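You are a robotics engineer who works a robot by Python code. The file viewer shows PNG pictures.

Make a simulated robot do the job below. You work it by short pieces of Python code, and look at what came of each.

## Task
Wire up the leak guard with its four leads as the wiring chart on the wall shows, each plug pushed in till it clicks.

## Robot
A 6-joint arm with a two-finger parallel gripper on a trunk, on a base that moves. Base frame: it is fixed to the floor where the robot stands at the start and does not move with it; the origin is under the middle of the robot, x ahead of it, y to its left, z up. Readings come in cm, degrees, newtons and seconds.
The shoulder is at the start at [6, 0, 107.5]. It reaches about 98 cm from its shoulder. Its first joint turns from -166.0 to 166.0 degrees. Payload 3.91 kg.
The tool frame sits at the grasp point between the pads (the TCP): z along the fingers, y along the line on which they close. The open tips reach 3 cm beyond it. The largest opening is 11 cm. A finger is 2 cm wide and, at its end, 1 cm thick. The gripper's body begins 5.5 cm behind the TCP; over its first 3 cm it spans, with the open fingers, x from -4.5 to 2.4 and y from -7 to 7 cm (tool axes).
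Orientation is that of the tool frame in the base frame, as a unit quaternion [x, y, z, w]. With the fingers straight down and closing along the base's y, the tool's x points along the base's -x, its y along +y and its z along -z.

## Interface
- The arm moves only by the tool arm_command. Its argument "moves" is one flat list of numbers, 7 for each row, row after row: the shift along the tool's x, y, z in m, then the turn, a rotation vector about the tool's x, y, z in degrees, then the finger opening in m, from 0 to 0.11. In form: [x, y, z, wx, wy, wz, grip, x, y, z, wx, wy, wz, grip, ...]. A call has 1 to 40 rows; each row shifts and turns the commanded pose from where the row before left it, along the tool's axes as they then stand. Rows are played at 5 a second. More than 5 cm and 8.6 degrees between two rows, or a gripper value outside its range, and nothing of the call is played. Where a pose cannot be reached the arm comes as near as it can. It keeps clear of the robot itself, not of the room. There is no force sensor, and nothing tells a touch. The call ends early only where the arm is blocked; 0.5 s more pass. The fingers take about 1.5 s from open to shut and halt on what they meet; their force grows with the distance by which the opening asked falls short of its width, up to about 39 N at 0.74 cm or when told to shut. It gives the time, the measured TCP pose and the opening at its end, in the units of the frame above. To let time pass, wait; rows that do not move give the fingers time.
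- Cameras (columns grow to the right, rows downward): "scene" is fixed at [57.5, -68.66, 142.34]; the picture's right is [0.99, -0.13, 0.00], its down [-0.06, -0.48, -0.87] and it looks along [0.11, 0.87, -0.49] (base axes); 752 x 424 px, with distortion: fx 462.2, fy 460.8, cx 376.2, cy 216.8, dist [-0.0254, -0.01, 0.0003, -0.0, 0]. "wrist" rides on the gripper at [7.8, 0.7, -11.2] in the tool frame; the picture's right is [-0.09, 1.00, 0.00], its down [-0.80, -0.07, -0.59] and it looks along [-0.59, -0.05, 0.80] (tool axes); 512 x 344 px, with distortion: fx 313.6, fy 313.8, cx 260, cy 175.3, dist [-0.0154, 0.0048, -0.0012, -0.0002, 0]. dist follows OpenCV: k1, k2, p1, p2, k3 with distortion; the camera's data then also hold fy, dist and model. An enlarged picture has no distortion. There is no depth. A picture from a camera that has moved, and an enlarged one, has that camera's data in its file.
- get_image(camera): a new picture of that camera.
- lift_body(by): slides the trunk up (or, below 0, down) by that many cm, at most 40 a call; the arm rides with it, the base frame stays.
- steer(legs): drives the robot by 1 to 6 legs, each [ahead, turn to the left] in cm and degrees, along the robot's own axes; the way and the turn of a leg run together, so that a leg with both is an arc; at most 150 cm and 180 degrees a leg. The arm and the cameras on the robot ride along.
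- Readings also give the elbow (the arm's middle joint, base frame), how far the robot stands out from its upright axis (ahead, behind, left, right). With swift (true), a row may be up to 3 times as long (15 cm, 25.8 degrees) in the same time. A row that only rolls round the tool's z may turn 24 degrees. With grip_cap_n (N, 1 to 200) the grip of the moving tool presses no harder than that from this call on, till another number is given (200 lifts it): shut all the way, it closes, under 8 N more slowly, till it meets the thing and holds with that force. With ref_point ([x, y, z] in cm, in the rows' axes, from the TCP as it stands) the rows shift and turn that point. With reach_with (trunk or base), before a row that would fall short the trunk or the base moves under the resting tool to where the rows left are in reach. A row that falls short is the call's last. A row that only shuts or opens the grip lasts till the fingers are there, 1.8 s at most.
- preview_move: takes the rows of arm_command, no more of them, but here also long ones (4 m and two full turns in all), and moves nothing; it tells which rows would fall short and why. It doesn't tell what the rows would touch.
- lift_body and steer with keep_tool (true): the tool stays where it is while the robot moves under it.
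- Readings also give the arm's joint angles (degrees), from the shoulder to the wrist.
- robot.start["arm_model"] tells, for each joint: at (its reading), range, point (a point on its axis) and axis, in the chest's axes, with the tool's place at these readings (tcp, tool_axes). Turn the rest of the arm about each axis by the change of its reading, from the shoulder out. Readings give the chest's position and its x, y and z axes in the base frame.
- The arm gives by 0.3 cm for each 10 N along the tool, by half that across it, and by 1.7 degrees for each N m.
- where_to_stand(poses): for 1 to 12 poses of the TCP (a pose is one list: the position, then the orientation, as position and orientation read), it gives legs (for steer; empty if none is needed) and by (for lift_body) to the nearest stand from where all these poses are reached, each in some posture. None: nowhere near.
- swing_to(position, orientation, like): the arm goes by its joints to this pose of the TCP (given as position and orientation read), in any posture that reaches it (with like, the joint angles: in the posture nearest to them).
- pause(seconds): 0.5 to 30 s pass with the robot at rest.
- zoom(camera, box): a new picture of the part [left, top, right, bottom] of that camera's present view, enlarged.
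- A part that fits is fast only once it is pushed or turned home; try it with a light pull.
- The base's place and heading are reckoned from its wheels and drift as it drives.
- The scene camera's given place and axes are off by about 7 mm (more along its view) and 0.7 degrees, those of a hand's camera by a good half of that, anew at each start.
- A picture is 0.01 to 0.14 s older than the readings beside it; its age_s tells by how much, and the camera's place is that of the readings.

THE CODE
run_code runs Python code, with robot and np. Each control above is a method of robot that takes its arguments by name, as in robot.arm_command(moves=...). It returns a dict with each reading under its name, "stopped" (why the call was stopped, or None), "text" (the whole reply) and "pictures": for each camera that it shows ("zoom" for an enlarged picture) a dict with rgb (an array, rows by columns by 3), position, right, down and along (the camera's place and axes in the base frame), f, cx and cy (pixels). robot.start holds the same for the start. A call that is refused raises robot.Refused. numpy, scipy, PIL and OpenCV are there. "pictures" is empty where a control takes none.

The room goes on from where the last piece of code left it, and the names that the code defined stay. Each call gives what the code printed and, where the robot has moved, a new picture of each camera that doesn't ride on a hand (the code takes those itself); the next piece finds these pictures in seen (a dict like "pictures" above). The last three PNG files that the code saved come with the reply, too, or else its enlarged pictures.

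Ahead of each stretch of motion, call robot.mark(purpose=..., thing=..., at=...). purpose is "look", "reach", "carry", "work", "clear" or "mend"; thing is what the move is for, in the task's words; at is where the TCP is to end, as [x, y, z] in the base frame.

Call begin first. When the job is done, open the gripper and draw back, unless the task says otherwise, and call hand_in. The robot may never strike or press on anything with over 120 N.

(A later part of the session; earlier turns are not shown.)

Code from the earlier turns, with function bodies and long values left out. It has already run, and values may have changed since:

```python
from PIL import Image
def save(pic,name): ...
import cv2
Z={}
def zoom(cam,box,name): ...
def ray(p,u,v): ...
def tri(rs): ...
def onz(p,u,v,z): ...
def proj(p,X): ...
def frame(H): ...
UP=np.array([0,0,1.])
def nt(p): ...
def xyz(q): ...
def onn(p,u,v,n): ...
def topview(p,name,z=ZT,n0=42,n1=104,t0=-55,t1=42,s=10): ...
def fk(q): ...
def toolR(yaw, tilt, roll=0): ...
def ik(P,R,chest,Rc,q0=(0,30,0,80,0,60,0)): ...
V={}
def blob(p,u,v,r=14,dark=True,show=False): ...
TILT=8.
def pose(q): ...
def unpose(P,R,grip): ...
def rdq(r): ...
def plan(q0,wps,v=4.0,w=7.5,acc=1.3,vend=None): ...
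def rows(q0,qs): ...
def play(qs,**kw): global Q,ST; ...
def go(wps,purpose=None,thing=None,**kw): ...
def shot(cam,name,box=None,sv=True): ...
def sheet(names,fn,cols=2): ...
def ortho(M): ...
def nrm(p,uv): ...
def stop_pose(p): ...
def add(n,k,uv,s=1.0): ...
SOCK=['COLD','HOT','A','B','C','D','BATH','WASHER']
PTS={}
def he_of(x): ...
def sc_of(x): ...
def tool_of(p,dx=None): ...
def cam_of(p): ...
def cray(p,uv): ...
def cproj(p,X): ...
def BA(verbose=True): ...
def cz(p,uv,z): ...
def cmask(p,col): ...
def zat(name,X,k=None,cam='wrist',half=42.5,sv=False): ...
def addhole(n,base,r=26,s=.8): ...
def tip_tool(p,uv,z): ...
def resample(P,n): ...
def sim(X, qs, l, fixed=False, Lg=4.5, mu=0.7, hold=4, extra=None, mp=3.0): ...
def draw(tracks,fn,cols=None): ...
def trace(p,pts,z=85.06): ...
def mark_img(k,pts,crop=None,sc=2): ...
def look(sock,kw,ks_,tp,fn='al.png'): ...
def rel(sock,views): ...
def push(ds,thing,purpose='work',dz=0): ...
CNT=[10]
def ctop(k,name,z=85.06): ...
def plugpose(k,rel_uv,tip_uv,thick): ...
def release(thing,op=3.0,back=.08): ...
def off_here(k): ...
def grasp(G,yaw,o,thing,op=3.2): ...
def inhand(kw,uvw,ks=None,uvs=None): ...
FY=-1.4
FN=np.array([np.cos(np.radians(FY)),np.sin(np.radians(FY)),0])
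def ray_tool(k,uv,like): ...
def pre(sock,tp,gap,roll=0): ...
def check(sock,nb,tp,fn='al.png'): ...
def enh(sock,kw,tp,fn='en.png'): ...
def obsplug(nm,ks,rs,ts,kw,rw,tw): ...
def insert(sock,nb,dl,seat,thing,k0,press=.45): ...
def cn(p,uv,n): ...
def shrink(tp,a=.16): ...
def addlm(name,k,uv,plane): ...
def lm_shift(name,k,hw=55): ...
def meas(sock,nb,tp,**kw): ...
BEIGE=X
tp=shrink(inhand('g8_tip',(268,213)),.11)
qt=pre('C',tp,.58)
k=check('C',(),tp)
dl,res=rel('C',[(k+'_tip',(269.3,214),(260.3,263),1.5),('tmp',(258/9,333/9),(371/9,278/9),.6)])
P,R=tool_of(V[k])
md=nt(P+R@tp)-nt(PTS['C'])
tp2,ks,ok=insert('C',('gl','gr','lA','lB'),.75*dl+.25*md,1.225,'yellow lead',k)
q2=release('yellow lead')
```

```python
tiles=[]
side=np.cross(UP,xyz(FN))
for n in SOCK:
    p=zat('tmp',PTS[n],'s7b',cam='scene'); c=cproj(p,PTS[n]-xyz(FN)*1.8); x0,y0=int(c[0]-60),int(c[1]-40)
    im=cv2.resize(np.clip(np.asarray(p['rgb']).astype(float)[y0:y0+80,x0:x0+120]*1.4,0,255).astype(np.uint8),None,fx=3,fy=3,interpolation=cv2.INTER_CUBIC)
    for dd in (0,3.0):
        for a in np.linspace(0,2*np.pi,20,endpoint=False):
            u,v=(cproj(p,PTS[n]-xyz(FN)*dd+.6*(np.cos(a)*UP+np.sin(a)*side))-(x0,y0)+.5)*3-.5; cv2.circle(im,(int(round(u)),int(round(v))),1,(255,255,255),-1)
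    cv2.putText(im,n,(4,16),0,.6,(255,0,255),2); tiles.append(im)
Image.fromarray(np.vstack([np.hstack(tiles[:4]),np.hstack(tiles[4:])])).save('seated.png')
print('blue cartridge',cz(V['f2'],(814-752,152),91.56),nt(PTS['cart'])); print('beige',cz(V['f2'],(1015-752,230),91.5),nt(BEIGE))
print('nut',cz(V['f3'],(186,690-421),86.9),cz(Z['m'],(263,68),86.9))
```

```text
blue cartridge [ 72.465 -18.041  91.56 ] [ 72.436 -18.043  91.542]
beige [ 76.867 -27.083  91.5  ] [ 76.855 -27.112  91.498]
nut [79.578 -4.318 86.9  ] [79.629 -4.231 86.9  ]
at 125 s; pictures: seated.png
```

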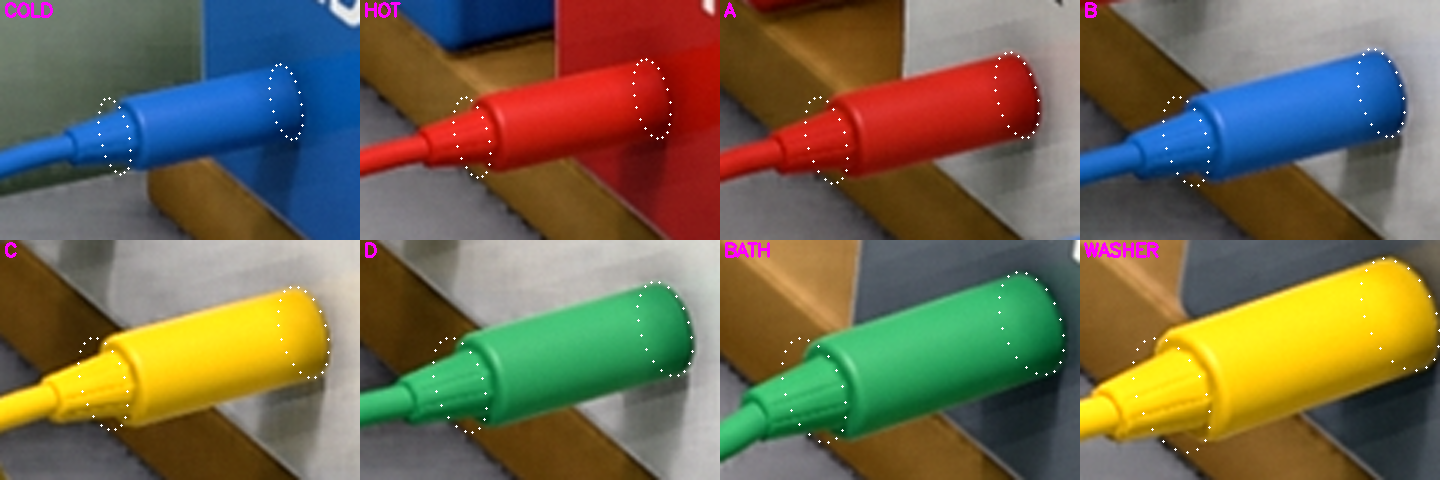

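Request:
hand_in()

```text
Handed in.
```

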